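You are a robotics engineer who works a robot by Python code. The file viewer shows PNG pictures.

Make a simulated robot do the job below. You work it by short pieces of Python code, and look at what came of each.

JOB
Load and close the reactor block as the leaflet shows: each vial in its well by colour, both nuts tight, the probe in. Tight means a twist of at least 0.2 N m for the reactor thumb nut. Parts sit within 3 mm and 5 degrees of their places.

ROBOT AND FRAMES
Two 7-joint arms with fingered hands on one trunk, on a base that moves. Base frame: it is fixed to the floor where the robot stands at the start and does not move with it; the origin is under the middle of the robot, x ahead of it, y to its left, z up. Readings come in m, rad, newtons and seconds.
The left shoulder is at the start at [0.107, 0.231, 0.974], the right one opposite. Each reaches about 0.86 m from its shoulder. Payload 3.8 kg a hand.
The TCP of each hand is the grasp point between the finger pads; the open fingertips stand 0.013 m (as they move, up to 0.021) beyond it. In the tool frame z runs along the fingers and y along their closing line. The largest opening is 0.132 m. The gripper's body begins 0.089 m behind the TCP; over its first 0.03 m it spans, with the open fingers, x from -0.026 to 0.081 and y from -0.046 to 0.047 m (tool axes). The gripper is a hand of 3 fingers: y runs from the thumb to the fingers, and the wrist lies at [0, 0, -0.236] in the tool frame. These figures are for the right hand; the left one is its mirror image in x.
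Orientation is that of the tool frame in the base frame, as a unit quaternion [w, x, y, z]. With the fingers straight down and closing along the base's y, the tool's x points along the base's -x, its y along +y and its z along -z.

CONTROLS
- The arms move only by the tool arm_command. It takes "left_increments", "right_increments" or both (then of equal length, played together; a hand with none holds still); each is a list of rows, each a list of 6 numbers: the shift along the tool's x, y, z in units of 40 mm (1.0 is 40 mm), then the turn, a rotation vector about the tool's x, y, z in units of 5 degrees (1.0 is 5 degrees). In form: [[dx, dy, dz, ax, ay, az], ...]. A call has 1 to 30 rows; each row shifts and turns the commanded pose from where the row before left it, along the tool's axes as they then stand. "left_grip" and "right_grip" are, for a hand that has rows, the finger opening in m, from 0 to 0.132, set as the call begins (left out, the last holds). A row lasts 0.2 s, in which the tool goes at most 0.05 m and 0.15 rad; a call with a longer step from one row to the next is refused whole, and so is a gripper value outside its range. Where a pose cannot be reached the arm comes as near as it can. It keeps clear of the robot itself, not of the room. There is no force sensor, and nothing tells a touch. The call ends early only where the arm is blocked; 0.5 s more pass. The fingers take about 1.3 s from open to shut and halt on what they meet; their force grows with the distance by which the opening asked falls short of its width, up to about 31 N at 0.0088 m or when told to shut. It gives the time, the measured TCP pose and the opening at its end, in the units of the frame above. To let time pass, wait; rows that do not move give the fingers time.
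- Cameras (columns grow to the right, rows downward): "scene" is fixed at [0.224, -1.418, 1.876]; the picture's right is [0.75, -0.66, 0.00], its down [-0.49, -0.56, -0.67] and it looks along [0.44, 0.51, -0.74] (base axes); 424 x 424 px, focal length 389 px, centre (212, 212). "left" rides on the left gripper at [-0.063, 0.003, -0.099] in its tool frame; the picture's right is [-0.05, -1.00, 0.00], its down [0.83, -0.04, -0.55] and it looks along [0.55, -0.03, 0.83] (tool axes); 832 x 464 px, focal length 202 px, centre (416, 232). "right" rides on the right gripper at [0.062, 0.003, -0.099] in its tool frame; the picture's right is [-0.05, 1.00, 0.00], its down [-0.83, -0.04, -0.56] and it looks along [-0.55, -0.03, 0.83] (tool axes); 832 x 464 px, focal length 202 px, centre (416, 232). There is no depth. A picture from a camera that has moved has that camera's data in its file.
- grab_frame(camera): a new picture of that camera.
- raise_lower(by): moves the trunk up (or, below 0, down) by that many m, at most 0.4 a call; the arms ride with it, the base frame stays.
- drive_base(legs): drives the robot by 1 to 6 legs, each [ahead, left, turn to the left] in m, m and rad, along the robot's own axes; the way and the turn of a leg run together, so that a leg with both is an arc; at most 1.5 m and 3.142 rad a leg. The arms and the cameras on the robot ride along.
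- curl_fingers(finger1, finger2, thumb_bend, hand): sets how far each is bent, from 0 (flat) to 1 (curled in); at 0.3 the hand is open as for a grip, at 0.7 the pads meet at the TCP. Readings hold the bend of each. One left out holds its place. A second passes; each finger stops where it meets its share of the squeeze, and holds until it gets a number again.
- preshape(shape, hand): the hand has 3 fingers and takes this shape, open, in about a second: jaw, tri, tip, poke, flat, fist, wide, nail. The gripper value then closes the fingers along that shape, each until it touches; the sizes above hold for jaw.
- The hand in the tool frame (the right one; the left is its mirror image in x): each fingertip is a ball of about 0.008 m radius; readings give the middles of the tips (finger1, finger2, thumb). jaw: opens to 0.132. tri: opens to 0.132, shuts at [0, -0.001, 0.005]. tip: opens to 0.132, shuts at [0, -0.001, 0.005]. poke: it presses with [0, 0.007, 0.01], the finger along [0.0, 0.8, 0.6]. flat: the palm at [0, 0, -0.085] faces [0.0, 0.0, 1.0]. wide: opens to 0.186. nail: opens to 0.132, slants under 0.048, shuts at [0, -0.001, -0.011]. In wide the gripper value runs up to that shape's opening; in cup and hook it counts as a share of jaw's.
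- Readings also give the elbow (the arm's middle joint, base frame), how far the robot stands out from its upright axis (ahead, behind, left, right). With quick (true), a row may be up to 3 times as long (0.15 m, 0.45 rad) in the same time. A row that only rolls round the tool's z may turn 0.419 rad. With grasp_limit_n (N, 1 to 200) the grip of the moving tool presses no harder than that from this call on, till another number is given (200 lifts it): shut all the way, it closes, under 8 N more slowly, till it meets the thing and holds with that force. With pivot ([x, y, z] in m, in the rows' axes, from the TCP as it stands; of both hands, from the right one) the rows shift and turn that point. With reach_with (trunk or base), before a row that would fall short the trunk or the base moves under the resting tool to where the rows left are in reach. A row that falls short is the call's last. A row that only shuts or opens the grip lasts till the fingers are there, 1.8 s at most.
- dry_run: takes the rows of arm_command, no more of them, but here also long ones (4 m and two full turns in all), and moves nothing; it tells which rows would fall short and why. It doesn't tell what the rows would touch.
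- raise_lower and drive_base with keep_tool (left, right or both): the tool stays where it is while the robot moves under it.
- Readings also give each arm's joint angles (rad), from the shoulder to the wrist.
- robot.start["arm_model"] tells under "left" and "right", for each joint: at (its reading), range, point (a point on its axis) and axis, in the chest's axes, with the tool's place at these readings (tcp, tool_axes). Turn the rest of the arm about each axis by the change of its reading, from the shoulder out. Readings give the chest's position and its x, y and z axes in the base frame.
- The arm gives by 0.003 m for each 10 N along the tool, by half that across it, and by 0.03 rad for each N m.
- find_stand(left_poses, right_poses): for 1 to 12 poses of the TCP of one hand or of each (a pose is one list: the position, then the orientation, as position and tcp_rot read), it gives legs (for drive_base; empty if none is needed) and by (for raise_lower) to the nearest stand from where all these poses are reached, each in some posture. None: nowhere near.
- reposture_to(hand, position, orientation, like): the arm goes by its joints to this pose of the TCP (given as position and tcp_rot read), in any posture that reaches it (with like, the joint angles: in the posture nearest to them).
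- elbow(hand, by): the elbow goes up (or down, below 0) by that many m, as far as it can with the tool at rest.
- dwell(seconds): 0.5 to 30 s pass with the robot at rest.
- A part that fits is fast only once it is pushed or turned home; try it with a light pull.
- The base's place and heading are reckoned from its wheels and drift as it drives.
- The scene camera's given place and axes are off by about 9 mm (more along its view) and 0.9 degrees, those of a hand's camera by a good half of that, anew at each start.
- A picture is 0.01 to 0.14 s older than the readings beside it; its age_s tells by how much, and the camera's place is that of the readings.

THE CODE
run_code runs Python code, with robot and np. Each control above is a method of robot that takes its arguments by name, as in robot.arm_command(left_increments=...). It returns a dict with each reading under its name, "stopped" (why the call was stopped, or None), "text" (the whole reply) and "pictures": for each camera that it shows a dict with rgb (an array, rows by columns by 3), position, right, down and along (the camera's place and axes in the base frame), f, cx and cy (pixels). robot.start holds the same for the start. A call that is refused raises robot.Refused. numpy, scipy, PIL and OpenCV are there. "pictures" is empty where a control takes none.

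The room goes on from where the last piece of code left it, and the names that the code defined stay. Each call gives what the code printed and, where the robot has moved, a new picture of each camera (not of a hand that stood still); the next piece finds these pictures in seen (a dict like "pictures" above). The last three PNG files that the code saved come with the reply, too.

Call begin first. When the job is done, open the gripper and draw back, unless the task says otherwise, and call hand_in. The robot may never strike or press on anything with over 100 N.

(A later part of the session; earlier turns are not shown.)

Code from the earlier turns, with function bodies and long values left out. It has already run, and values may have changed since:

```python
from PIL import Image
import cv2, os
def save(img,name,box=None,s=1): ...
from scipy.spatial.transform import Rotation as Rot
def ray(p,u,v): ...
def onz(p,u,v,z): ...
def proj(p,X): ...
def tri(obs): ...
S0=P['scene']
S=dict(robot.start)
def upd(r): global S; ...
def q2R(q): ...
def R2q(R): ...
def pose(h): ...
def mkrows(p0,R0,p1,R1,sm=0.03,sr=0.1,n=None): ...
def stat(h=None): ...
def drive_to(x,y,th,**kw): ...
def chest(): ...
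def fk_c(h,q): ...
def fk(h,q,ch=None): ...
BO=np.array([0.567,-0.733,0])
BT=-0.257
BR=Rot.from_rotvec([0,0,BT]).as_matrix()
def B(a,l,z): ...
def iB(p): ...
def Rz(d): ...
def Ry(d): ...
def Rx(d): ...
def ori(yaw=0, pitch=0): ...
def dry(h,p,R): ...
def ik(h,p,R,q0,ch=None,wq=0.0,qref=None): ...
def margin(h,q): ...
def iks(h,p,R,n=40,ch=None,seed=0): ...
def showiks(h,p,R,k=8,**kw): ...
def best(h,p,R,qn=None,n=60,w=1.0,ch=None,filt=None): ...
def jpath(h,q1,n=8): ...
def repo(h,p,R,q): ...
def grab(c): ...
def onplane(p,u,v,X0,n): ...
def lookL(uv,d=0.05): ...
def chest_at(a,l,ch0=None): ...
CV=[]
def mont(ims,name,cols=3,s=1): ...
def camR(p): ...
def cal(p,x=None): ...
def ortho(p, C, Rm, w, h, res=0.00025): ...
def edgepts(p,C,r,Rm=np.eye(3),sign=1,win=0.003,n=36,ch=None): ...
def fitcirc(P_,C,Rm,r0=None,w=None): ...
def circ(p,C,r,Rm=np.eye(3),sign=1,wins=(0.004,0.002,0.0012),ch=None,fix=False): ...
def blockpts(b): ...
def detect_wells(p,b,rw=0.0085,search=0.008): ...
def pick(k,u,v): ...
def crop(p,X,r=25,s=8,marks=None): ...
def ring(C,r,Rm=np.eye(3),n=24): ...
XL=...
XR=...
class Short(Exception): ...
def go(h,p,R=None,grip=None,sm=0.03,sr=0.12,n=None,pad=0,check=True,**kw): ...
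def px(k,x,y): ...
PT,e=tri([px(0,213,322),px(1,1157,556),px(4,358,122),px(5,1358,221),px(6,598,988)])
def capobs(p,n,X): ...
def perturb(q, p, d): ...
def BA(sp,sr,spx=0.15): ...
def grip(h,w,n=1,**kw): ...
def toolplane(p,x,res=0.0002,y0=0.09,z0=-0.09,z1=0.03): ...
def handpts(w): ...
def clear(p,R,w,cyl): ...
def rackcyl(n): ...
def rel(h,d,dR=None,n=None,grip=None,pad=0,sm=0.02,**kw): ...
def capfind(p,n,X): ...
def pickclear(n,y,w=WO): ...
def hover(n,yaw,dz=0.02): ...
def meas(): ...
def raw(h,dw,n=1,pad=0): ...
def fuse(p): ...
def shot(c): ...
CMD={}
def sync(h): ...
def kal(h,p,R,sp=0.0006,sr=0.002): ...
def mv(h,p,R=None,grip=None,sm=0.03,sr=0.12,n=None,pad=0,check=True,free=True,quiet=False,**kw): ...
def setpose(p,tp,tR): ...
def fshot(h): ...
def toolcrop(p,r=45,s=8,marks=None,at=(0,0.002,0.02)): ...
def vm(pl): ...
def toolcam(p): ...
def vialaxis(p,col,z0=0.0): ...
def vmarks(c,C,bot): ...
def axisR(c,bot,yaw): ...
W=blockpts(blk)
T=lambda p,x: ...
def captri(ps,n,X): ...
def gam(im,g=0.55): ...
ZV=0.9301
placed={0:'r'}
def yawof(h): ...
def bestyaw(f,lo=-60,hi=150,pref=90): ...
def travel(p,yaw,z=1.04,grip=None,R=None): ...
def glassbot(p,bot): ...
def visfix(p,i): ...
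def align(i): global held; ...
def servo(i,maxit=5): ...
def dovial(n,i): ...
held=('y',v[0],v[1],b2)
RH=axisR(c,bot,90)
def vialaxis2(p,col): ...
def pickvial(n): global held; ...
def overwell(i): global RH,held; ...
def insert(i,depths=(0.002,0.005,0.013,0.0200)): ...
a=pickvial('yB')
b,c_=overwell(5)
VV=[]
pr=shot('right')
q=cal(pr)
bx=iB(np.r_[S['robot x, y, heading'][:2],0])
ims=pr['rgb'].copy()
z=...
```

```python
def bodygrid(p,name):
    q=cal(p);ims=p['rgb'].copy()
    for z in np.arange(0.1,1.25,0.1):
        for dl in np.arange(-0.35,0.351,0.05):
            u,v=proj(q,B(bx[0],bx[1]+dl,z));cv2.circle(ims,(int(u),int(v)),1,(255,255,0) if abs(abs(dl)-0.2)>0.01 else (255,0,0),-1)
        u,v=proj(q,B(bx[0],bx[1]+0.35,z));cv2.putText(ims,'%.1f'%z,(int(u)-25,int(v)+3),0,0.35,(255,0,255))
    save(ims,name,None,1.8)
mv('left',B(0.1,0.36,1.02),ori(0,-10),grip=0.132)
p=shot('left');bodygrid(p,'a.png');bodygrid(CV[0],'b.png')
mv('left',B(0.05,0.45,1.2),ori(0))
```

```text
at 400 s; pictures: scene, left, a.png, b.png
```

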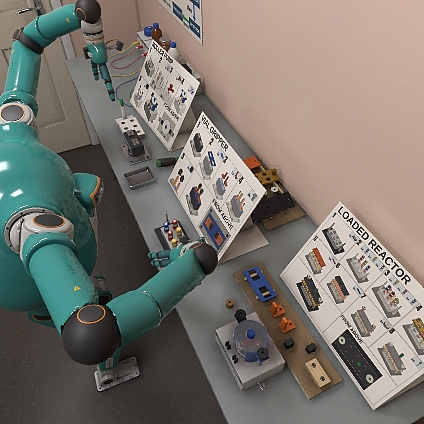

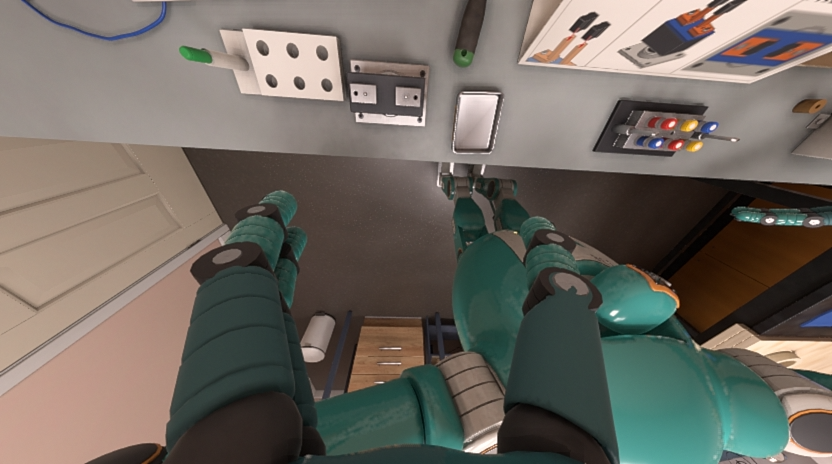

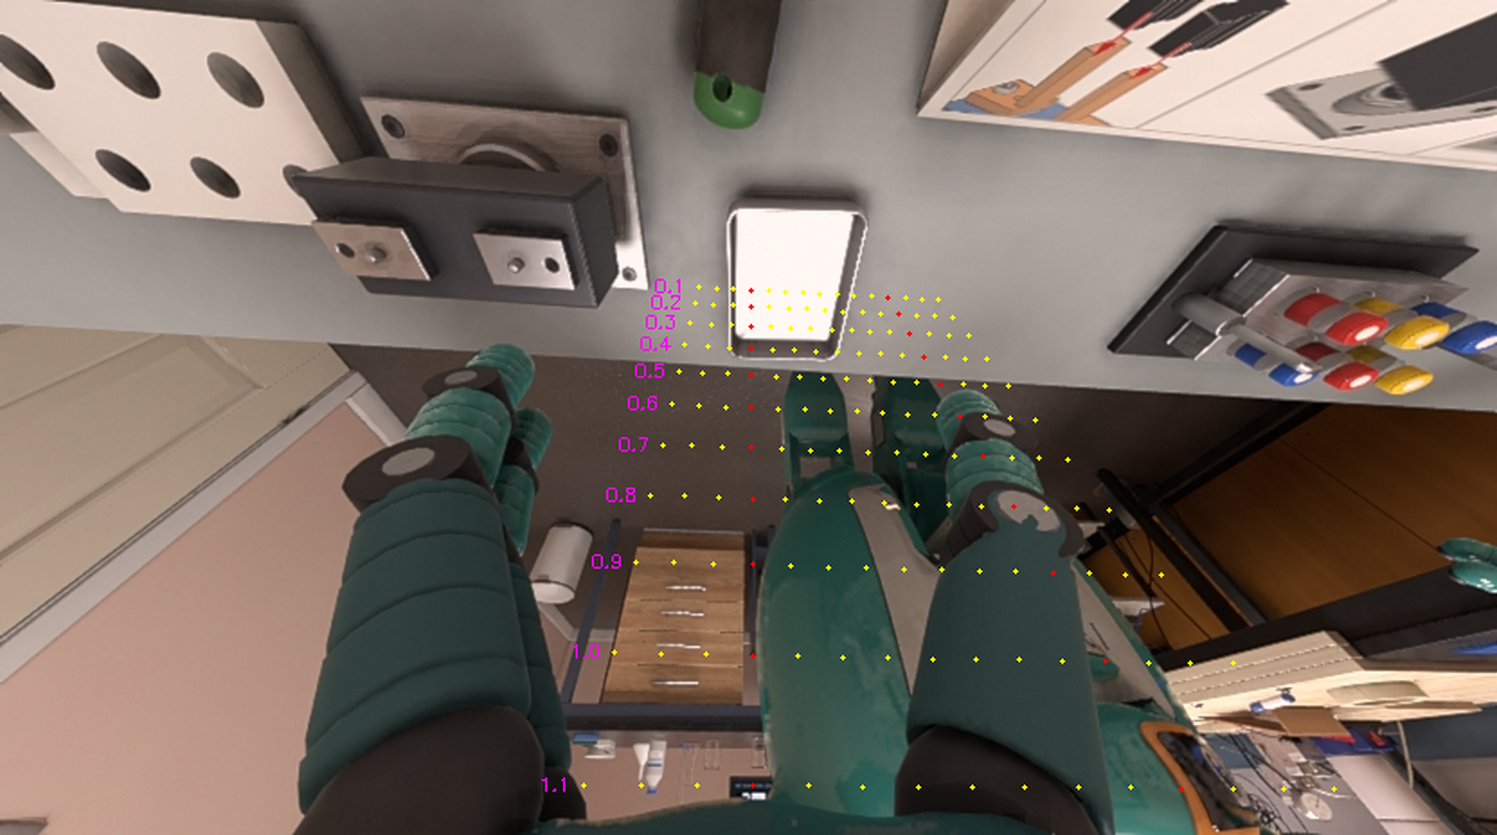

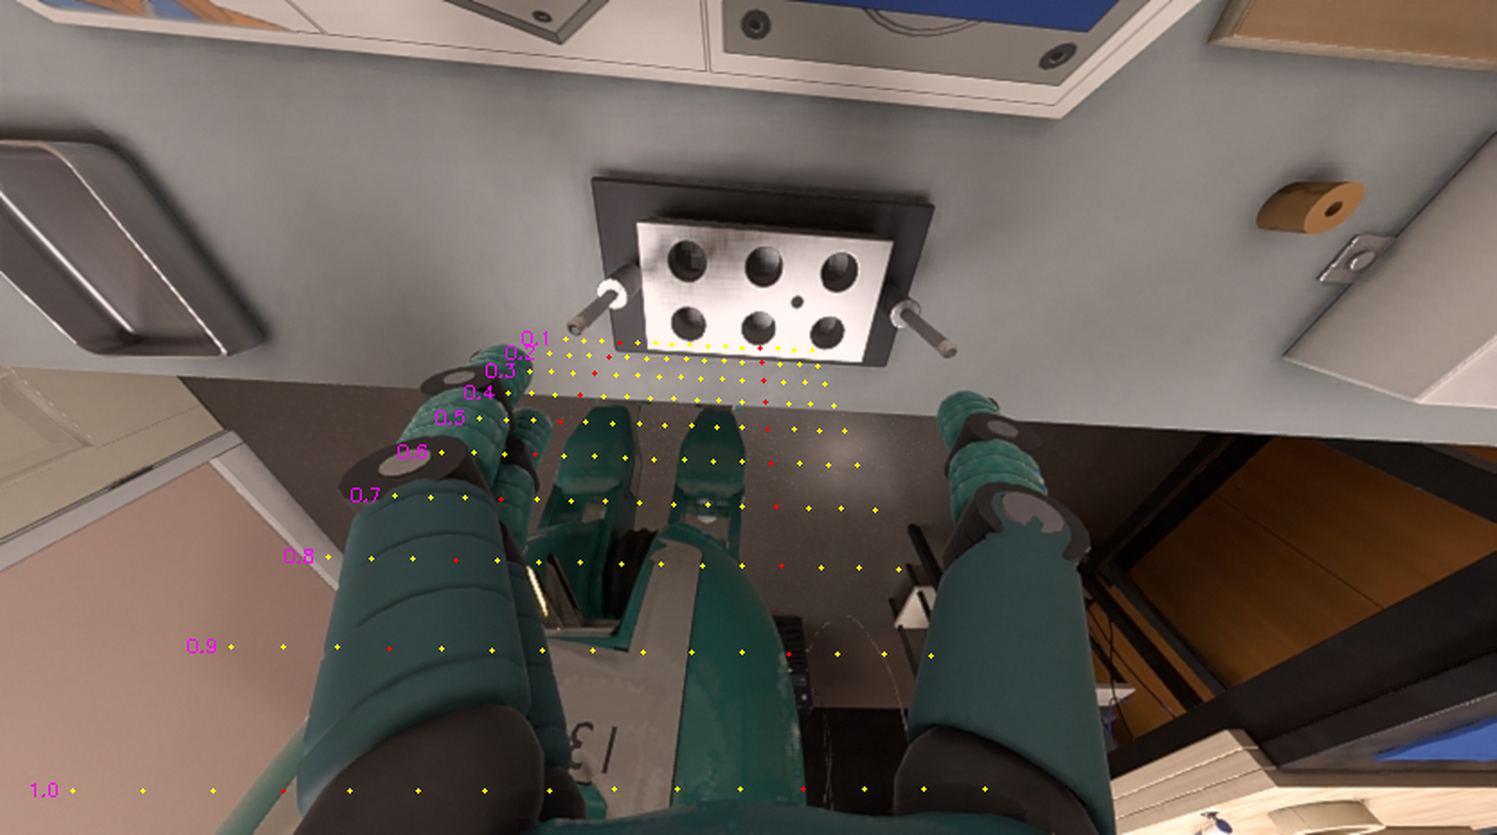

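```python
def chest_at2(a,l,deg):
    c,C=chest();x0,y0,t0=S['robot x, y, heading'];Rr=Rot.from_rotvec([0,0,BT+np.radians(deg)-t0]).as_matrix()
    return B(a,l,0)+Rr@(c-[x0,y0,0]),Rr@C
LEAF=[(np.array([0.325,-0.13,1.107]),np.array([0.345,0.33,1.107])),(np.array([0.47,-0.26,1.125]),np.array([0.46,-0.68,1.125]))]
def segd(a,b,c,d):
    s=np.linspace(0,1,40)[:,None];X=a+(b-a)*s;u=d-c;t=np.clip((X-c)@u/(u@u),0,1)[:,None]
    return np.linalg.norm(X-c-t*u,axis=1).min()
def leafclear(h,q,ch=None):
    p,R,pts,_=fk(h,q,ch);P_=[iB(x) for x in(pts[1],pts[3],pts[5],p)]
    return min(segd(P_[i],P_[i+1],*L) for i in range(3) for L in LEAF)
ch=chest_at2(-0.25,0.0,70)
for l in(-0.05,0.15):
  for z in(0.89,1.17):
    for yaw in(0,180):
        o=iks('right',B(0.46,l,z),ori(yaw),n=50,ch=ch);o=[q for q in o if q[5]>0 and q[4]<0]
        print(l,z,yaw)
        for q in o[:3]: print('   ',np.round(q,2),'m %.2f'%margin('right',q).min(),'leaf %.3f'%leafclear('right',q,ch),np.round(iB(fk('right',q,ch)[2][3]),2))
```

```text
-0.05 0.89 0
    [ 0.75  2.12 -1.49  1.6  -0.91  0.83  2.23] m 0.45 leaf 0.105 [ 0.26 -0.17  1.31]
    [ 0.22  2.15 -1.09  1.59 -0.69  0.75  2.11] m 0.42 leaf 0.108 [ 0.26 -0.15  1.33]
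    [ 1.58  2.16 -2.12  1.59 -1.19  0.99  2.34] m 0.41 leaf 0.096 [ 0.26 -0.21  1.28]
-0.05 0.89 180
    [-0.64  1.35  0.68  1.55 -1.65  1.49 -0.68] m 0.52 leaf 0.052 [ 0.25 -0.26  1.15]
    [ 0.83  2.12 -1.55  1.6  -0.94  0.85 -0.9 ] m 0.45 leaf 0.105 [ 0.26 -0.18  1.31]
    [ 0.94  2.12 -1.64  1.6  -0.97  0.86 -0.89] m 0.45 leaf 0.104 [ 0.26 -0.18  1.31]
-0.05 1.17 0
    [ 0.69  2.42 -0.97  1.33 -0.79  1.55  2.13] m 0.15 leaf 0.146 [ 0.2  -0.19  1.39]
    [ 0.67  2.43 -0.97  1.33 -0.77  1.54  2.12] m 0.14 leaf 0.146 [ 0.19 -0.19  1.39]
    [ 1.53  2.25 -1.24  1.36 -1.26  1.88  2.33] m 0.13 leaf 0.146 [ 0.24 -0.22  1.31]
-0.05 1.17 180
    [ 1.15  2.3  -1.08  1.35 -1.08  1.74 -0.87] m 0.26 leaf 0.146 [ 0.22 -0.22  1.34]
    [ 0.84  2.38 -0.99  1.34 -0.9   1.61 -0.96] m 0.19 leaf 0.146 [ 0.2  -0.2   1.38]
    [ 1.4   2.26 -1.18  1.36 -1.21  1.83 -0.83] m 0.18 leaf 0.146 [ 0.23 -0.22  1.32]
0.15 0.89 0
    [ 0.93  1.7  -1.14  1.37 -1.31  1.21  2.68] m 0.32 leaf 0.085 [ 0.31 -0.09  1.22]
    [ 0.51  1.59 -0.53  1.35 -1.5   1.38  2.71] m 0.30 leaf 0.062 [ 0.31 -0.1   1.18]
    [ 1.98  1.6  -2.55  1.35 -0.93  0.93  2.52] m 0.02 leaf 0.102 [ 0.3  -0.04  1.29]
0.15 0.89 180
    [ 0.81  1.68 -0.98  1.36 -1.35  1.25 -0.46] m 0.76 leaf 0.082 [ 0.31 -0.09  1.21]
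    [ 1.58  1.7  -1.98  1.37 -1.14  1.06 -0.52] m 0.59 leaf 0.097 [ 0.3  -0.07  1.26]
    [ 0.36  1.24  0.09  1.34 -1.96  1.77 -0.5 ] m 0.24 leaf 0.017 [ 0.3  -0.1   1.08]
0.15 1.17 0
    [-0.41  2.35  0.21  0.95 -0.75  1.62  2.38] m 0.22 leaf 0.138 [ 0.24 -0.05  1.37]
    [ 2.05  1.74 -1.67  1.13 -1.34  1.87  2.59] m 0.14 leaf 0.138 [ 0.29 -0.08  1.31]
    [-0.39  2.44  0.01  0.95 -0.57  1.56  2.31] m 0.13 leaf 0.138 [ 0.23 -0.04  1.38]
0.15 1.17 180
    [-0.65  2.2   0.77  0.94 -1.07  1.76 -0.65] m 0.25 leaf 0.138 [ 0.26 -0.06  1.34]
    [ 2.48  1.71 -2.24  1.12 -1.22  1.78 -0.58] m 0.23 leaf 0.138 [ 0.28 -0.08  1.34]
    [-0.4   2.37  0.16  0.95 -0.7   1.61 -0.78] m 0.20 leaf 0.138 [ 0.24 -0.05  1.37]
at 400 s; pictures: none, as the robot has not moved
```

```python
mv('right',B(0.04,-0.2,1.12),ori(90,20));mv('right',B(0.02,-0.27,1.22),ori(100,0));stat()
def drive(legs):
    r=upd(robot.drive_base(legs=[[float(x) for x in l] for l in legs]));sync('left');sync('right')
    print('base',iB(np.r_[S['robot x, y, heading'][:2],0]),np.degrees(S['robot x, y, heading'][2]-BT));return r
def slide(a,l):
    x0,y0,t0=S['robot x, y, heading'];d=B(a,l,0)[:2]-[x0,y0];c,s=np.cos(t0),np.sin(t0)
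    return drive([[c*d[0]+s*d[1],-s*d[0]+c*d[1],0]])
def turn(deg): return drive([[0,0,BT+np.radians(deg)-S['robot x, y, heading'][2]]])
slide(-0.33,0.0);turn(70);stat()
```

```text
mv err [ 0.0027 -0.0014  0.0004] deg 0.2
left p [ 0.7305 -0.3086  1.1992] z [ 0.0017 -0.0022 -1.    ] y [ 0.2637  0.9646 -0.0017] grip 0.1321 elb [0.6041, -0.0692, 1.3033] q [1.672, 1.621, -0.853, 1.981, -1.033, 1.972, -0.651]
right p [ 0.52   -1.0013  1.2204] z [-0.0028  0.0001 -1.    ] y [-0.9967  0.0805  0.0028] grip 0.1319 elb [0.2684, -1.0702, 1.3181] q [1.869, 1.798, -1.103, 1.876, -1.045, 2.019, 0.447]
t 403.6 base [0.3289, -0.5302, -0.273] chest [0.3139, -0.5294, 1.1825] trunk [-0.475, 0.006] out [0.411, 0.28, 0.59, 0.605]
base [-0.3273 -0.0078  0.    ] -1.0886198107485652
base [-0.328  -0.0094  0.    ] 71.44783705281365
left p [ 0.1547 -0.2032  1.197 ] z [ 0.0053  0.0029 -1.    ] y [-0.8408  0.5413 -0.0029] grip 0.1321 elb [-0.1135, -0.2477, 1.3058] q [1.672, 1.623, -0.852, 1.981, -1.033, 1.972, -0.651]
right p [ 0.749  -0.6142  1.2208] z [ 0.0008 -0.0063 -1.    ] y [-0.3806 -0.9247  0.0055] grip 0.1319 elb [0.7402, -0.8769, 1.3132] q [1.869, 1.799, -1.103, 1.878, -1.044, 2.019, 0.449]
t 409.4 base [0.2474, -0.6587, 0.99] chest [0.2386, -0.6668, 1.183] trunk [-0.48, 0.002] out [0.411, 0.28, 0.59, 0.605]
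at 409 s; pictures: scene, right, left
```

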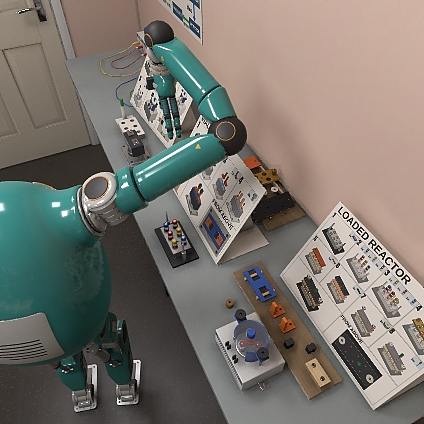

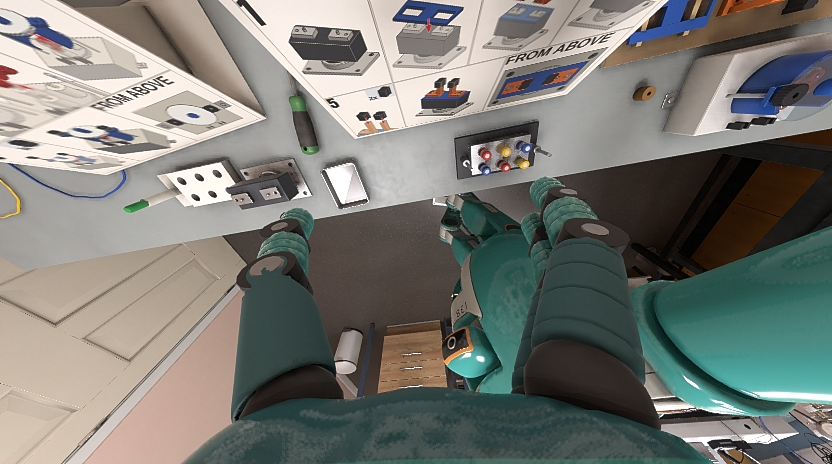

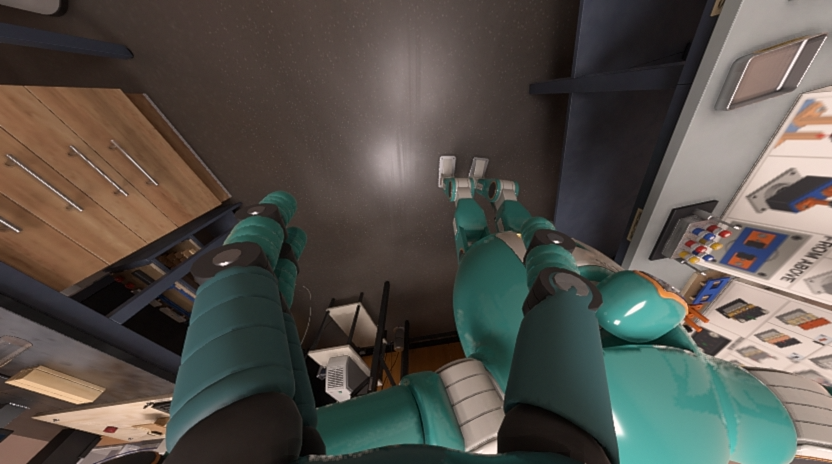

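```python
CAPS=np.array([iB(np.r_[W[i][:2],ZV]) for i in range(6)])
SLb,SRb=iB(XL),iB(XR);PTb=iB(PT)
def setframe(pairs):
    # pairs: (bench point, world point) ; planar rigid fit
    global BO,BT,BR
    A_=np.array([a[:2] for a,b in pairs]);B_=np.array([b[:2] for a,b in pairs]);ca,cb=A_.mean(0),B_.mean(0)
    H=(A_-ca).T@(B_-cb);th=np.arctan2(H[0,1]-H[1,0],H[0,0]+H[1,1])
    Rn=Rot.from_rotvec([0,0,th]).as_matrix();On=np.r_[cb-Rn[:2,:2]@ca,0]
    print('frame shift',BR.T@(On-BO),'deg %.2f'%np.degrees(th-BT),'res',np.abs((A_@Rn[:2,:2].T+On[:2])-B_).max())
    BO,BT,BR=On,th,Rn
def overlay(p,pts,name,s=1.8,box=None):
    q=cal(p);x0,y0=(box[:2] if box else (0,0))
    im=Image.fromarray(p['rgb']);im=im.crop(box) if box else im
    im=np.array(im.resize((int(im.width*s),int(im.height*s)),Image.LANCZOS))
    for X in pts:
        u,v=(proj(q,X)-[x0,y0])*s;cv2.circle(im,(int(u),int(v)),2,(0,255,0),-1)
    save(im,name)
p=shot('right')
overlay(p,[B(*x) for x in CAPS]+[B(*SLb),B(*SRb),B(*PTb),B(0.1882,0.7026,0.8785)],'a.png',3.5,(110,100,570,240))
```

```text
at 409 s; pictures: a.png
```

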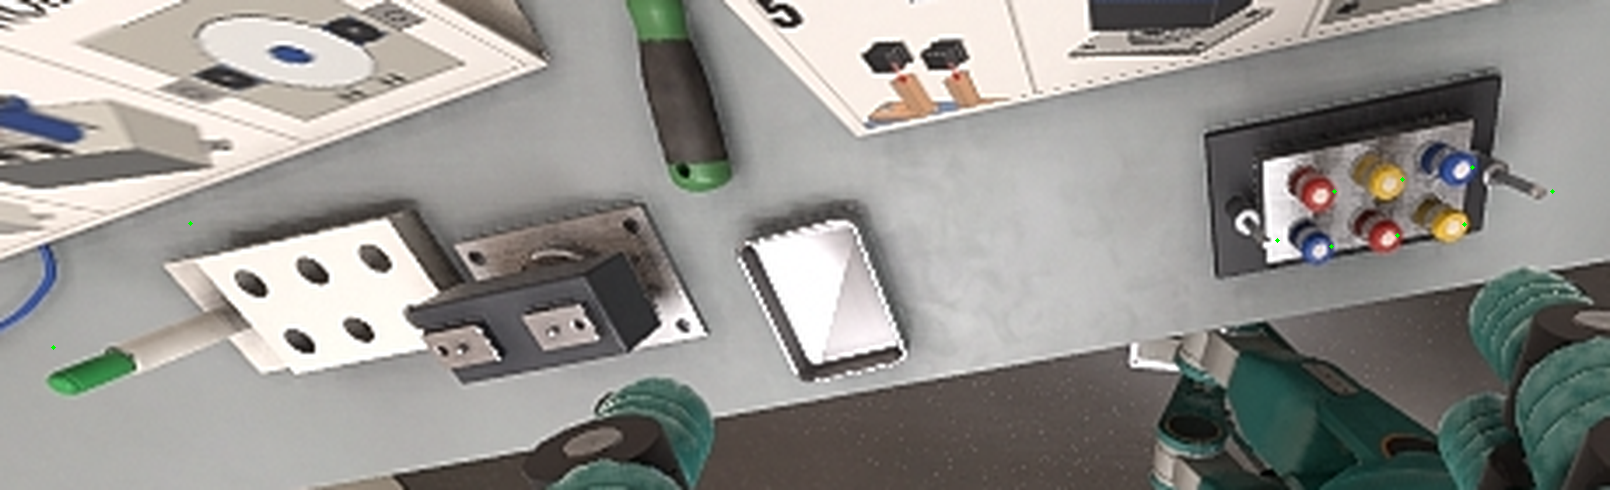

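```python
q=cal(p);f=lambda x,y,z:onz(q,110+x/3.5,100+y/3.5,z)
setframe([(CAPS[0],f(1319,194,ZV)),(CAPS[2],f(1460,170,ZV)),(CAPS[3],f(1319,250,ZV)),(CAPS[5],f(1453,227,ZV)),(PTb,f(62,385,PTb[2])),(np.array([0.1882,0.7026,0]),f(194,257,0.8785))])
slide(-0.26,0.0)
mv('right',B(0.30,0.06,1.2),ori(180));stat('right');print(leafclear('right',S['right_joint angles']))
mv('right',B(0.41,0.06,1.18),ori(180,-10));stat('right');print(leafclear('right',S['right_joint angles']))
PV=[fshot('right')]
```

```text
frame shift [-0.0002  0.0073  0.    ] deg 1.54 res 0.006463305979133027
base [-0.2615  0.0053  0.    ] 69.62088563514823
right p [ 0.875  -0.7359  1.2003] z [-0.0042 -0.0015 -1.    ] y [-0.2266 -0.974   0.0024] grip 0.1319 elb [0.7559, -0.9758, 1.302] q [1.761, 2.129, -1.152, 1.841, -1.119, 1.995, -0.134]
t 412.8 base [0.3154, -0.6611, 0.985] chest [0.3058, -0.6744, 1.181] trunk [-0.48, 0.002] out [0.411, 0.28, 0.59, 0.608]
0.09765595845946234
right p [ 0.9821 -0.7608  1.1808] z [ 0.166  -0.0377 -0.9854] y [-0.2329 -0.9725 -0.0021] grip 0.1319 elb [0.7622, -0.9632, 1.3022] q [1.614, 2.119, -1.141, 1.634, -1.374, 1.847, -0.426]
t 414.1 base [0.3155, -0.6611, 0.985] chest [0.3097, -0.6707, 1.1778] trunk [-0.474, 0.008] out [0.411, 0.28, 0.59, 0.676]
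0.10636535725139942
at 414 s; pictures: scene, right, left
```

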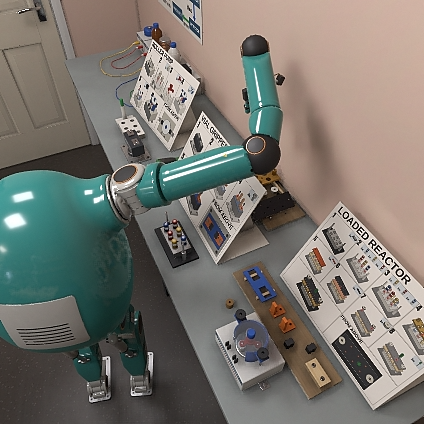

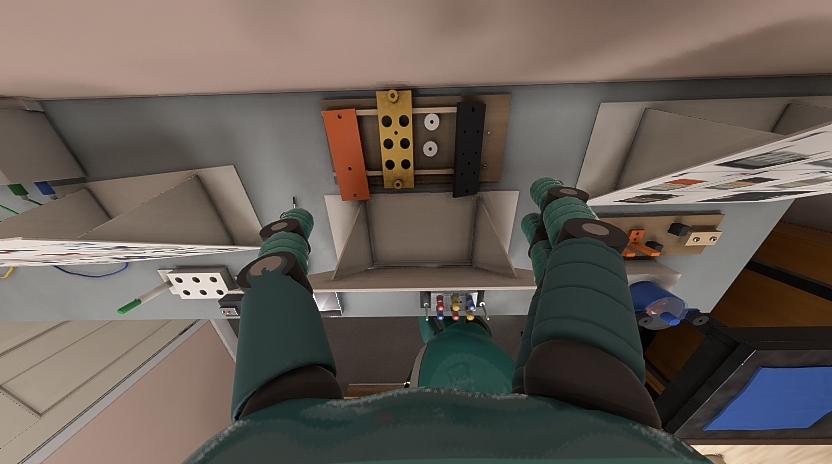

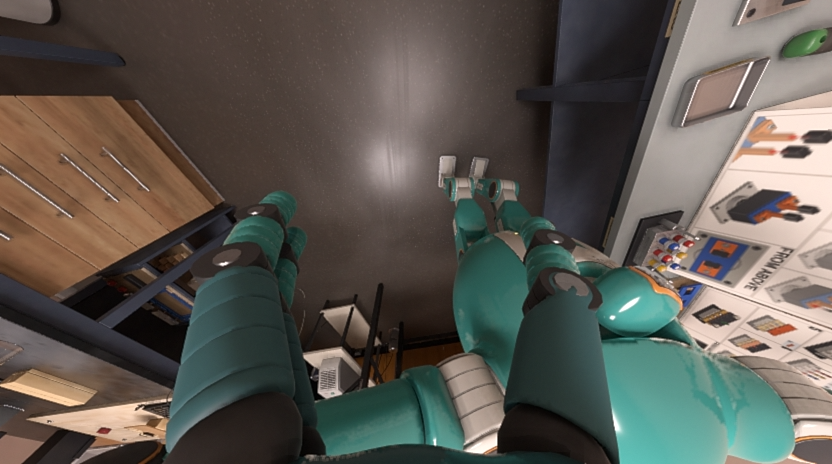

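```python
q=cal(PV[0])
for n,uv in dict(wall1=(200,93),wall2=(416,87),wall3=(700,79),foot1=(324,195),foot2=(518,191)).items(): print(n,iB(onz(q,*uv,0.86)))
for n,uv in dict(gold=(396,140),mat=(346,155),lid=(467,150),n1=(432,121),n2=(430,149)).items(): print(n,iB(onz(q,*uv,0.885)))
mv('right',B(0.42,0.14,1.16),ori(180,-10));PV.append(fshot('right'));print(leafclear('right',S['right_joint angles']))
mv('right',B(0.42,-0.04,1.16),ori(180,-10));PV.append(fshot('right'));print(leafclear('right',S['right_joint angles']))
mont([p['rgb'][50:350,150:700] for p in PV],'a.png',1,1.7)
```

```text
wall1 [0.5558 0.449  0.86  ]
wall2 [0.5433 0.057  0.86  ]
wall3 [ 0.5275 -0.4395  0.86  ]
foot1 [0.3589 0.2681 0.86  ]
foot2 [ 0.3458 -0.1522  0.86  ]
gold [0.459  0.0984 0.885 ]
mat [0.4382 0.1958 0.885 ]
lid [ 0.4348 -0.0332  0.885 ]
n1 [0.4862 0.0313 0.885 ]
n2 [0.4402 0.0361 0.885 ]
0.0987636564296539
0.10581102759208219
at 417 s; pictures: scene, right, a.png
```

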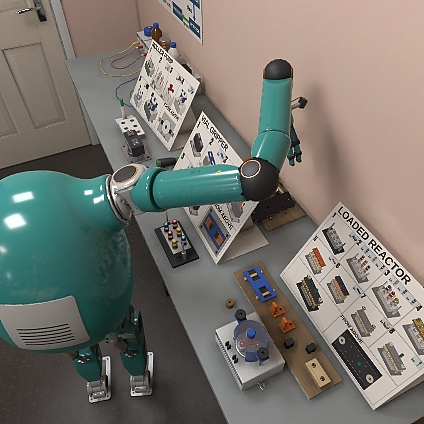

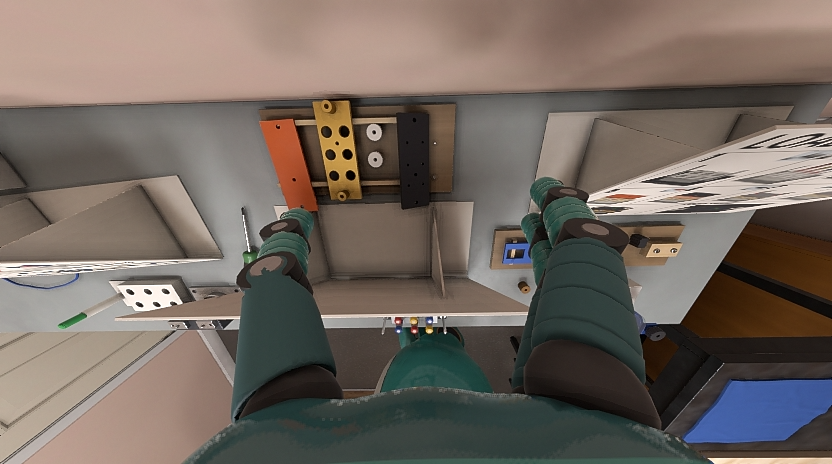

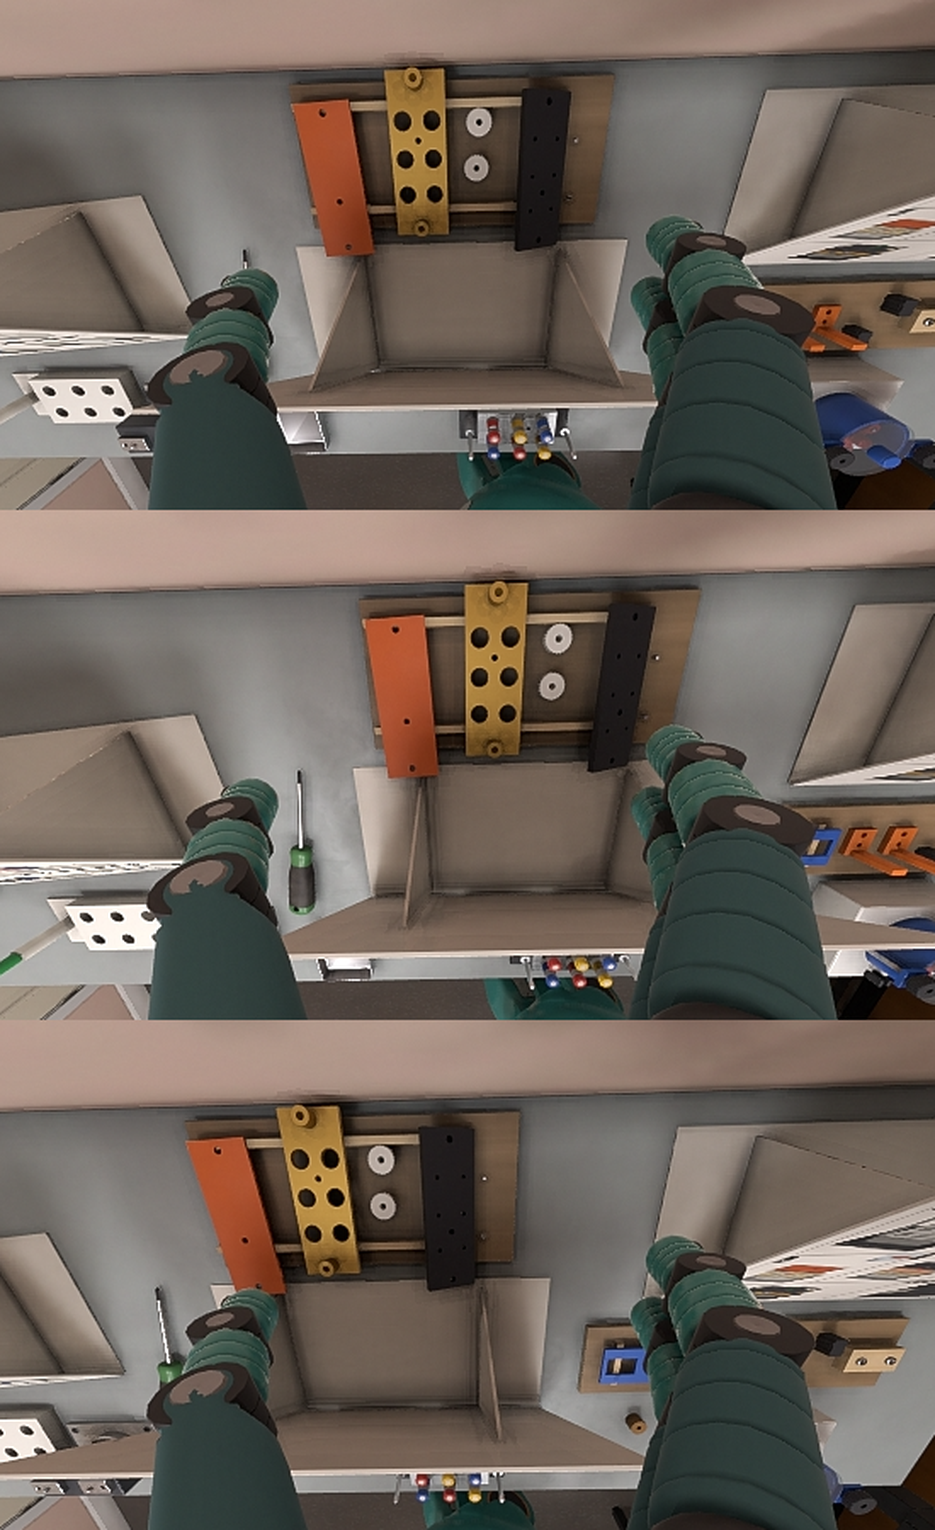

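```python
def pv(k,x,y): return (cal(PV[k]),150+x/1.7,50+(y-510*k)/1.7)
F={'g_far':[(414,77),(498,592),(301,1115)],'g_near':[(421,230),(494,750),(327,1269)],'g_probe':[(418,141),(495,658),(318,1178)],
'm_far':[(323,113),(396,630),(218,1150)],'m_probe':[(339,202),(406,721),(245,1240)],'m_near':[(348,247),(412,768),(258,1286)],
'l_far':[(549,101),(636,614),(450,1139)],'l_near':[(538,239),(612,760),(454,1279)],'l_probe':[(542,192),(619,712),(451,1232)],
'n_far':[(479,122),(558,638),(381,1160)],'n_near':[(477,168),(552,686),(383,1206)],'gusset_R':[(622,386),None,(498,1441)],'gusset_L':[(311,388),(406,929),None],'board':[(614,75),(700,588),(520,1110)]}
FX={}
for n,o in F.items():
    X,e=tri([pv(k,*xy) for k,xy in enumerate(o) if xy]);FX[n]=iB(X);print(n,iB(X),np.round(e,4))
X,e=tri([(cal(PV[2]),114,318),(S0,505/2.5,279/2.5)]);print(iB(X),e)
for k,xy in[(0,(470,407)),(1,(560,952)),(2,(440,1476))]:
    print([np.round(iB(onz(*pv(k,*xy),z)),3) for z in(1.10,1.115,1.13)])
for k,xy in[(0,(200,72)),(0,(700,57)),(1,(200,587)),(2,(560,1100))]: print('wall',iB(onz(*pv(k,*xy),0.86)))
save(PV[1],'a.png',(350,75,580,220),7)
```

```text
g_far [0.5228 0.0947 0.9103] [0.0013 0.0007 0.0006]
g_near [0.3806 0.0996 0.9105] [0.0005 0.0003 0.0002]
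g_probe [0.4698 0.0964 0.8944] [0.0004 0.0006 0.0002]
m_far [0.5007 0.1932 0.8883] [0.001  0.0011 0.0001]
m_probe [0.4125 0.193  0.8871] [0.0006 0.0004 0.0002]
m_near [0.3608 0.191  0.8906] [0.0008 0.0006 0.0003]
l_far [ 0.4991 -0.0388  0.8928] [0.0003 0.0014 0.0014]
l_near [ 0.3584 -0.0353  0.8911] [0.0015 0.0005 0.001 ]
l_probe [ 0.4109 -0.0353  0.894 ] [0.0014 0.0006 0.0009]
n_far [0.4843 0.032  0.8854] [0.0008 0.0002 0.0008]
n_near [0.4399 0.0355 0.8869] [0.0007 0.0004 0.0004]
gusset_R [ 0.2795 -0.0651  1.0694] [0.0003 0.0003]
gusset_L [0.2909 0.181  1.0748] [0.0025 0.0025]
board [ 0.5222 -0.1107  0.8677] [0.0002 0.0003 0.0001]
[0.3243 0.2582 1.1337] [0.004201057261374007, 0.004201057261373657]
[array([0.29 , 0.056, 1.1  ]), array([0.303, 0.057, 1.115]), array([0.315, 0.057, 1.13 ])]
[array([0.285, 0.076, 1.1  ]), array([0.3  , 0.082, 1.115]), array([0.316, 0.087, 1.13 ])]
[array([ 0.278, -0.023,  1.1  ]), array([ 0.294, -0.024,  1.115]), array([ 0.31 , -0.026,  1.13 ])]
wall [0.55   0.3255 0.86  ]
wall [ 0.5342 -0.2007  0.86  ]
wall [0.5513 0.3924 0.86  ]
wall [ 0.5298 -0.1523  0.86  ]
at 417 s; pictures: a.png
```

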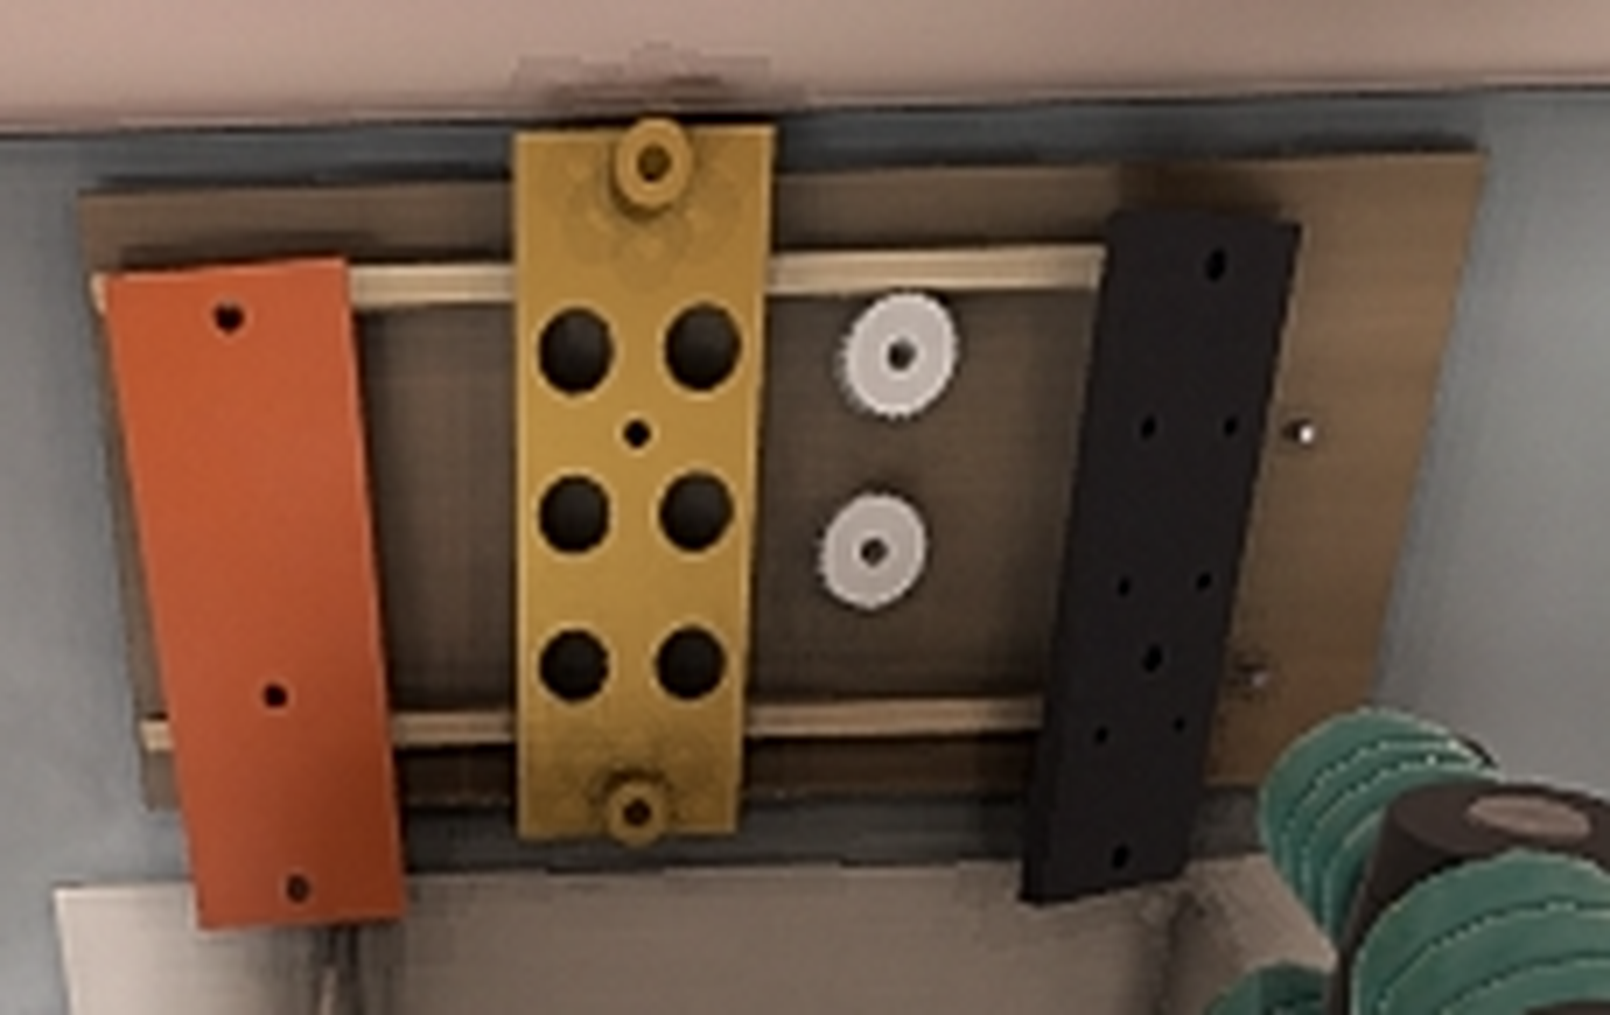

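```python
LEAF[0]=(np.array([0.303,-0.17,1.127]),np.array([0.327,0.28,1.127]))
def lc(h='right'): return leafclear(h,S[h+'_joint angles'])
mv('right',B(0.42,0.05,1.17),ori(95),grip=0.07);mv('right',B(0.44,0.097,1.16),ori(10));stat('right');print(lc())
mv('right',B(0.45,0.097,1.10),ori(2));print(lc(),S['right_joint angles'])
r=upd(robot.elbow(hand='right',by=0.06));print(r['text'][:100]);stat('right');print(lc(),iB(S['right_elbow']));print(iB(pose('right')[0]))
```

```text
right p [ 1.0198 -0.7319  1.1617] z [ 0.0002  0.006  -1.    ] y [0.054  0.9985 0.006 ] grip 0.0698 elb [0.8035, -0.9138, 1.2922] q [1.361, 1.918, -0.941, 1.283, -1.328, 1.901, 2.409]
t 423.5 base [0.3154, -0.6611, 0.985] chest [0.3103, -0.6701, 1.1777] trunk [-0.474, 0.008] out [0.411, 0.28, 0.59, 0.673]
0.12796457475365589
0.13366957012988706 [1.236, 1.953, -1.04, 1.347, -1.251, 1.691, 2.531]
t: 426.9
left_position: [0.2246, -0.2116, 1.1981]
left_tcp_rot: [0.002, -0.477, 0.879, -0.001]
left_
right p [ 1.0294 -0.7359  1.0994] z [-0.0018  0.0022 -1.    ] y [0.1931 0.9812 0.0018] grip 0.0698 elb [0.7757, -0.8947, 1.3464] q [0.07, 2.173, -0.223, 1.276, -0.901, 1.475, 2.402]
t 426.9 base [0.3154, -0.6611, 0.985] chest [0.3103, -0.6706, 1.1779] trunk [-0.474, 0.008] out [0.411, 0.28, 0.59, 0.683]
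0.13327705699059764 [ 0.2401 -0.1171  1.3464]
[0.4509 0.0953 1.0994]
at 427 s; pictures: scene, right
```

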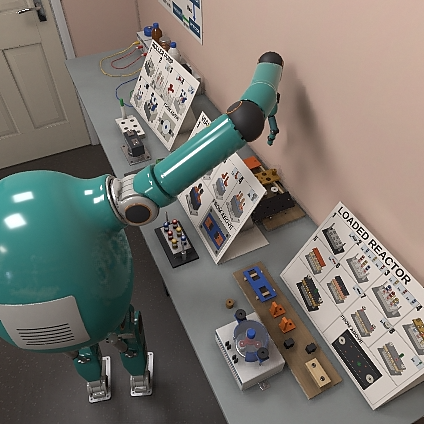

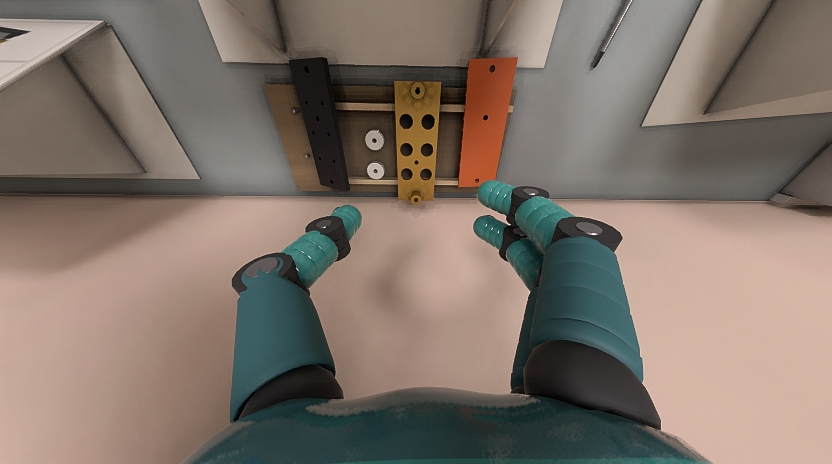

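```python
sync('right')
def smv(p,R,step=0.05,**kw):
    # stepwise move of the right hand with leaflet clearance checks
    p0,R0=CMD['right'];rv=Rot.from_matrix(R0.T@R).as_rotvec();n=max(1,int(np.ceil(max(np.linalg.norm(p-p0)/step,np.linalg.norm(rv)/0.8))))
    for k in range(1,n+1):
        pk=p0+(p-p0)*k/n;Rk=R0@Rot.from_rotvec(rv*k/n).as_matrix()
        qp,e=ik('right',pk,Rk,S['right_joint angles']);c=leafclear('right',qp)
        if c<0.078: raise Short('leaflet %.3f'%c)
        mv('right',pk,Rk,**kw)
        if lc()<0.078: raise Short('leaflet now %.3f'%lc())
    print(' at',iB(CMD['right'][0]),'leaf %.3f'%lc(),S['right_joint angles'])
QV=[]
for a,l,z,yaw in[(0.45,0.097,1.03,2),(0.45,0.097,0.96,2),(0.44,0.14,0.96,70),(0.44,0.10,0.96,90),(0.44,-0.03,0.96,90),(0.44,0.02,0.95,10)]:
    smv(B(a,l,z),ori(yaw),grip=0.1);QV.append(fshot('right'))
mont([p['rgb'][0:300,166:666] for p in QV],'a.png',2,1.6)
```

```text
at [0.4502 0.0965 1.0293] leaf 0.133 [0.012, 2.094, -0.248, 1.374, -0.962, 1.321, 2.45]
 at [0.45   0.0973 0.9604] leaf 0.110 [-0.021, 1.848, -0.089, 1.417, -1.248, 1.349, 2.569]
Traceback (most recent call last):
  File "code71", line 15, in <module>
    smv(B(a,l,z),ori(yaw),grip=0.1);QV.append(fshot('right'))
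    ~~~^^^^^^^^^^^^^^^^^^^^^^^^^^^^
  File "code71", line 9, in smv
    if c<0.078: raise Short('leaflet %.3f'%c)
                ^^^^^^^^^^^^^^^^^^^^^^^^^^^^^
Short: leaflet 0.071
at 432 s; pictures: scene, right
```

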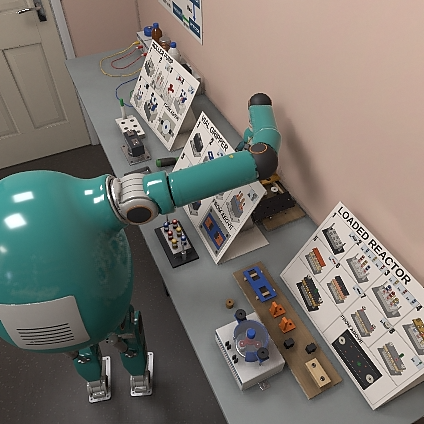

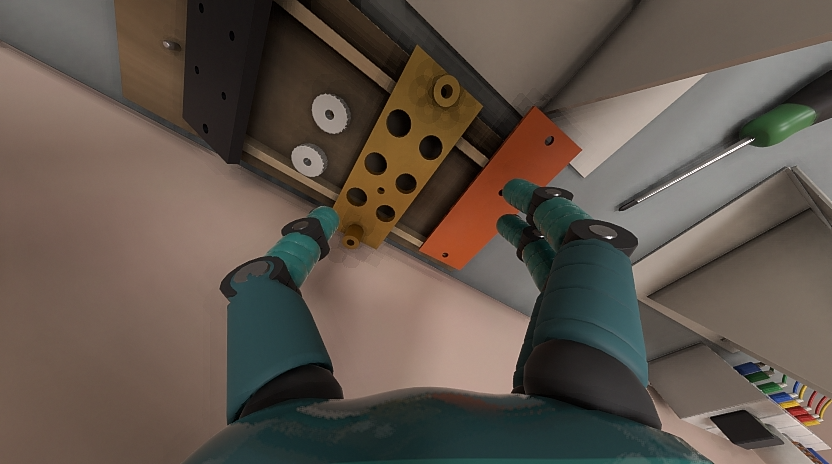

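```python
print(lc(),iB(S['right_elbow']),S['right_joint angles'])
def elbowup(by=0.15):
    keep=[x.copy() for x in CMD['right']]
    upd(robot.elbow(hand='right',by=by));p,R=pose('right');sync('right')
    print(' elbow',iB(S['right_elbow']),'leaf %.3f'%lc(),S['right_joint angles'],'tool moved',BR.T@(p-keep[0]))
elbowup(0.15)
QV.append(fshot('right'))
for d in([0,0,0.01],[0,0,-0.01],[0,0,0.0],[0,-0.01,0]):
    mv('right',CMD['right'][0]+BR@np.array(d));print(d,iB(S['right_elbow']),lc(),S['t'])
```

```text
0.0887977755030131 [ 0.286  -0.1316  1.2189] [0.211, 1.73, -0.161, 1.419, -1.4, 1.478, 2.046]
 elbow [ 0.2778 -0.111   1.2842] leaf 0.122 [2.011, 1.855, -2.238, 1.447, -1.204, 1.239, 1.979] tool moved [ 0.0003 -0.0001  0.    ]
  mv err [ 0.0012 -0.001   0.0026] deg 0.1
[0, 0, 0.01] [ 0.2774 -0.111   1.2892] 0.12498918773214437 436.0
[0, 0, -0.01] [ 0.2725 -0.1129  1.2875] 0.12225208609686984 436.6
[0, 0, 0.0] [ 0.2725 -0.1129  1.2875] 0.12256109989140453 436.9
[0, -0.01, 0] [ 0.2729 -0.1196  1.2892] 0.12162146769042985 437.5
at 438 s; pictures: scene, right
```

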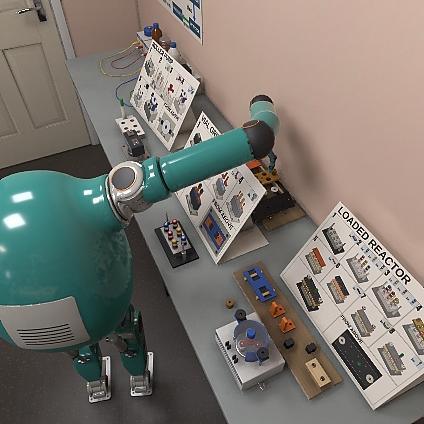

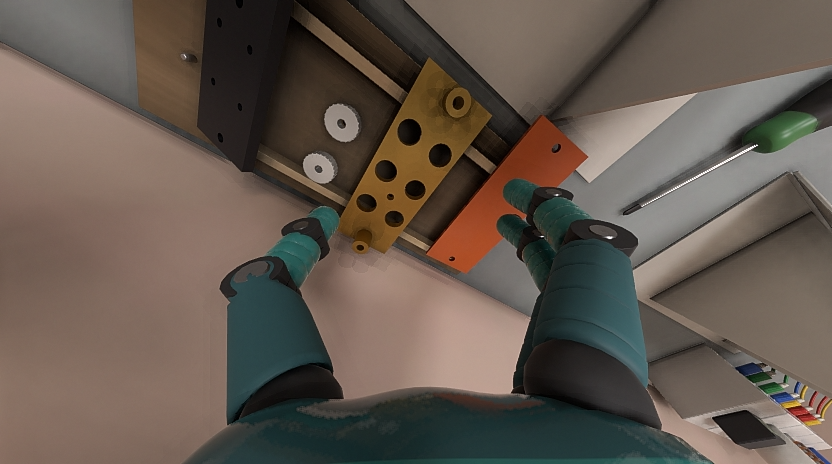

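```python
for a,l,z,yaw in[(0.44,0.13,0.96,90),(0.44,0.19,0.96,90),(0.44,0.04,0.96,90),(0.44,-0.03,0.96,90),(0.44,0.02,0.95,10)]:
    smv(B(a,l,z),ori(yaw),grip=0.1);QV.append(fshot('right'))
mont([p['rgb'][0:300,166:666] for p in QV[1:]],'a.png',3,1.1)
```

```text
at [0.4396 0.1304 0.9603] leaf 0.119 [1.908, 1.822, -2.149, 1.449, -1.199, 1.227, 1.056]
 at [0.4398 0.1894 0.9603] leaf 0.117 [1.852, 1.646, -2.114, 1.312, -1.114, 1.218, 1.073]
 at [0.4403 0.0403 0.9601] leaf 0.115 [1.84, 2.075, -2.054, 1.578, -1.297, 1.274, 0.972]
 at [ 0.4404 -0.0302  0.96  ] leaf 0.107 [1.868, 2.25, -2.068, 1.609, -1.346, 1.321, 0.862]
 at [0.441  0.0202 0.9498] leaf 0.110 [1.766, 2.107, -2.026, 1.588, -1.283, 1.241, 2.334]
at 449 s; pictures: scene, right, a.png
```

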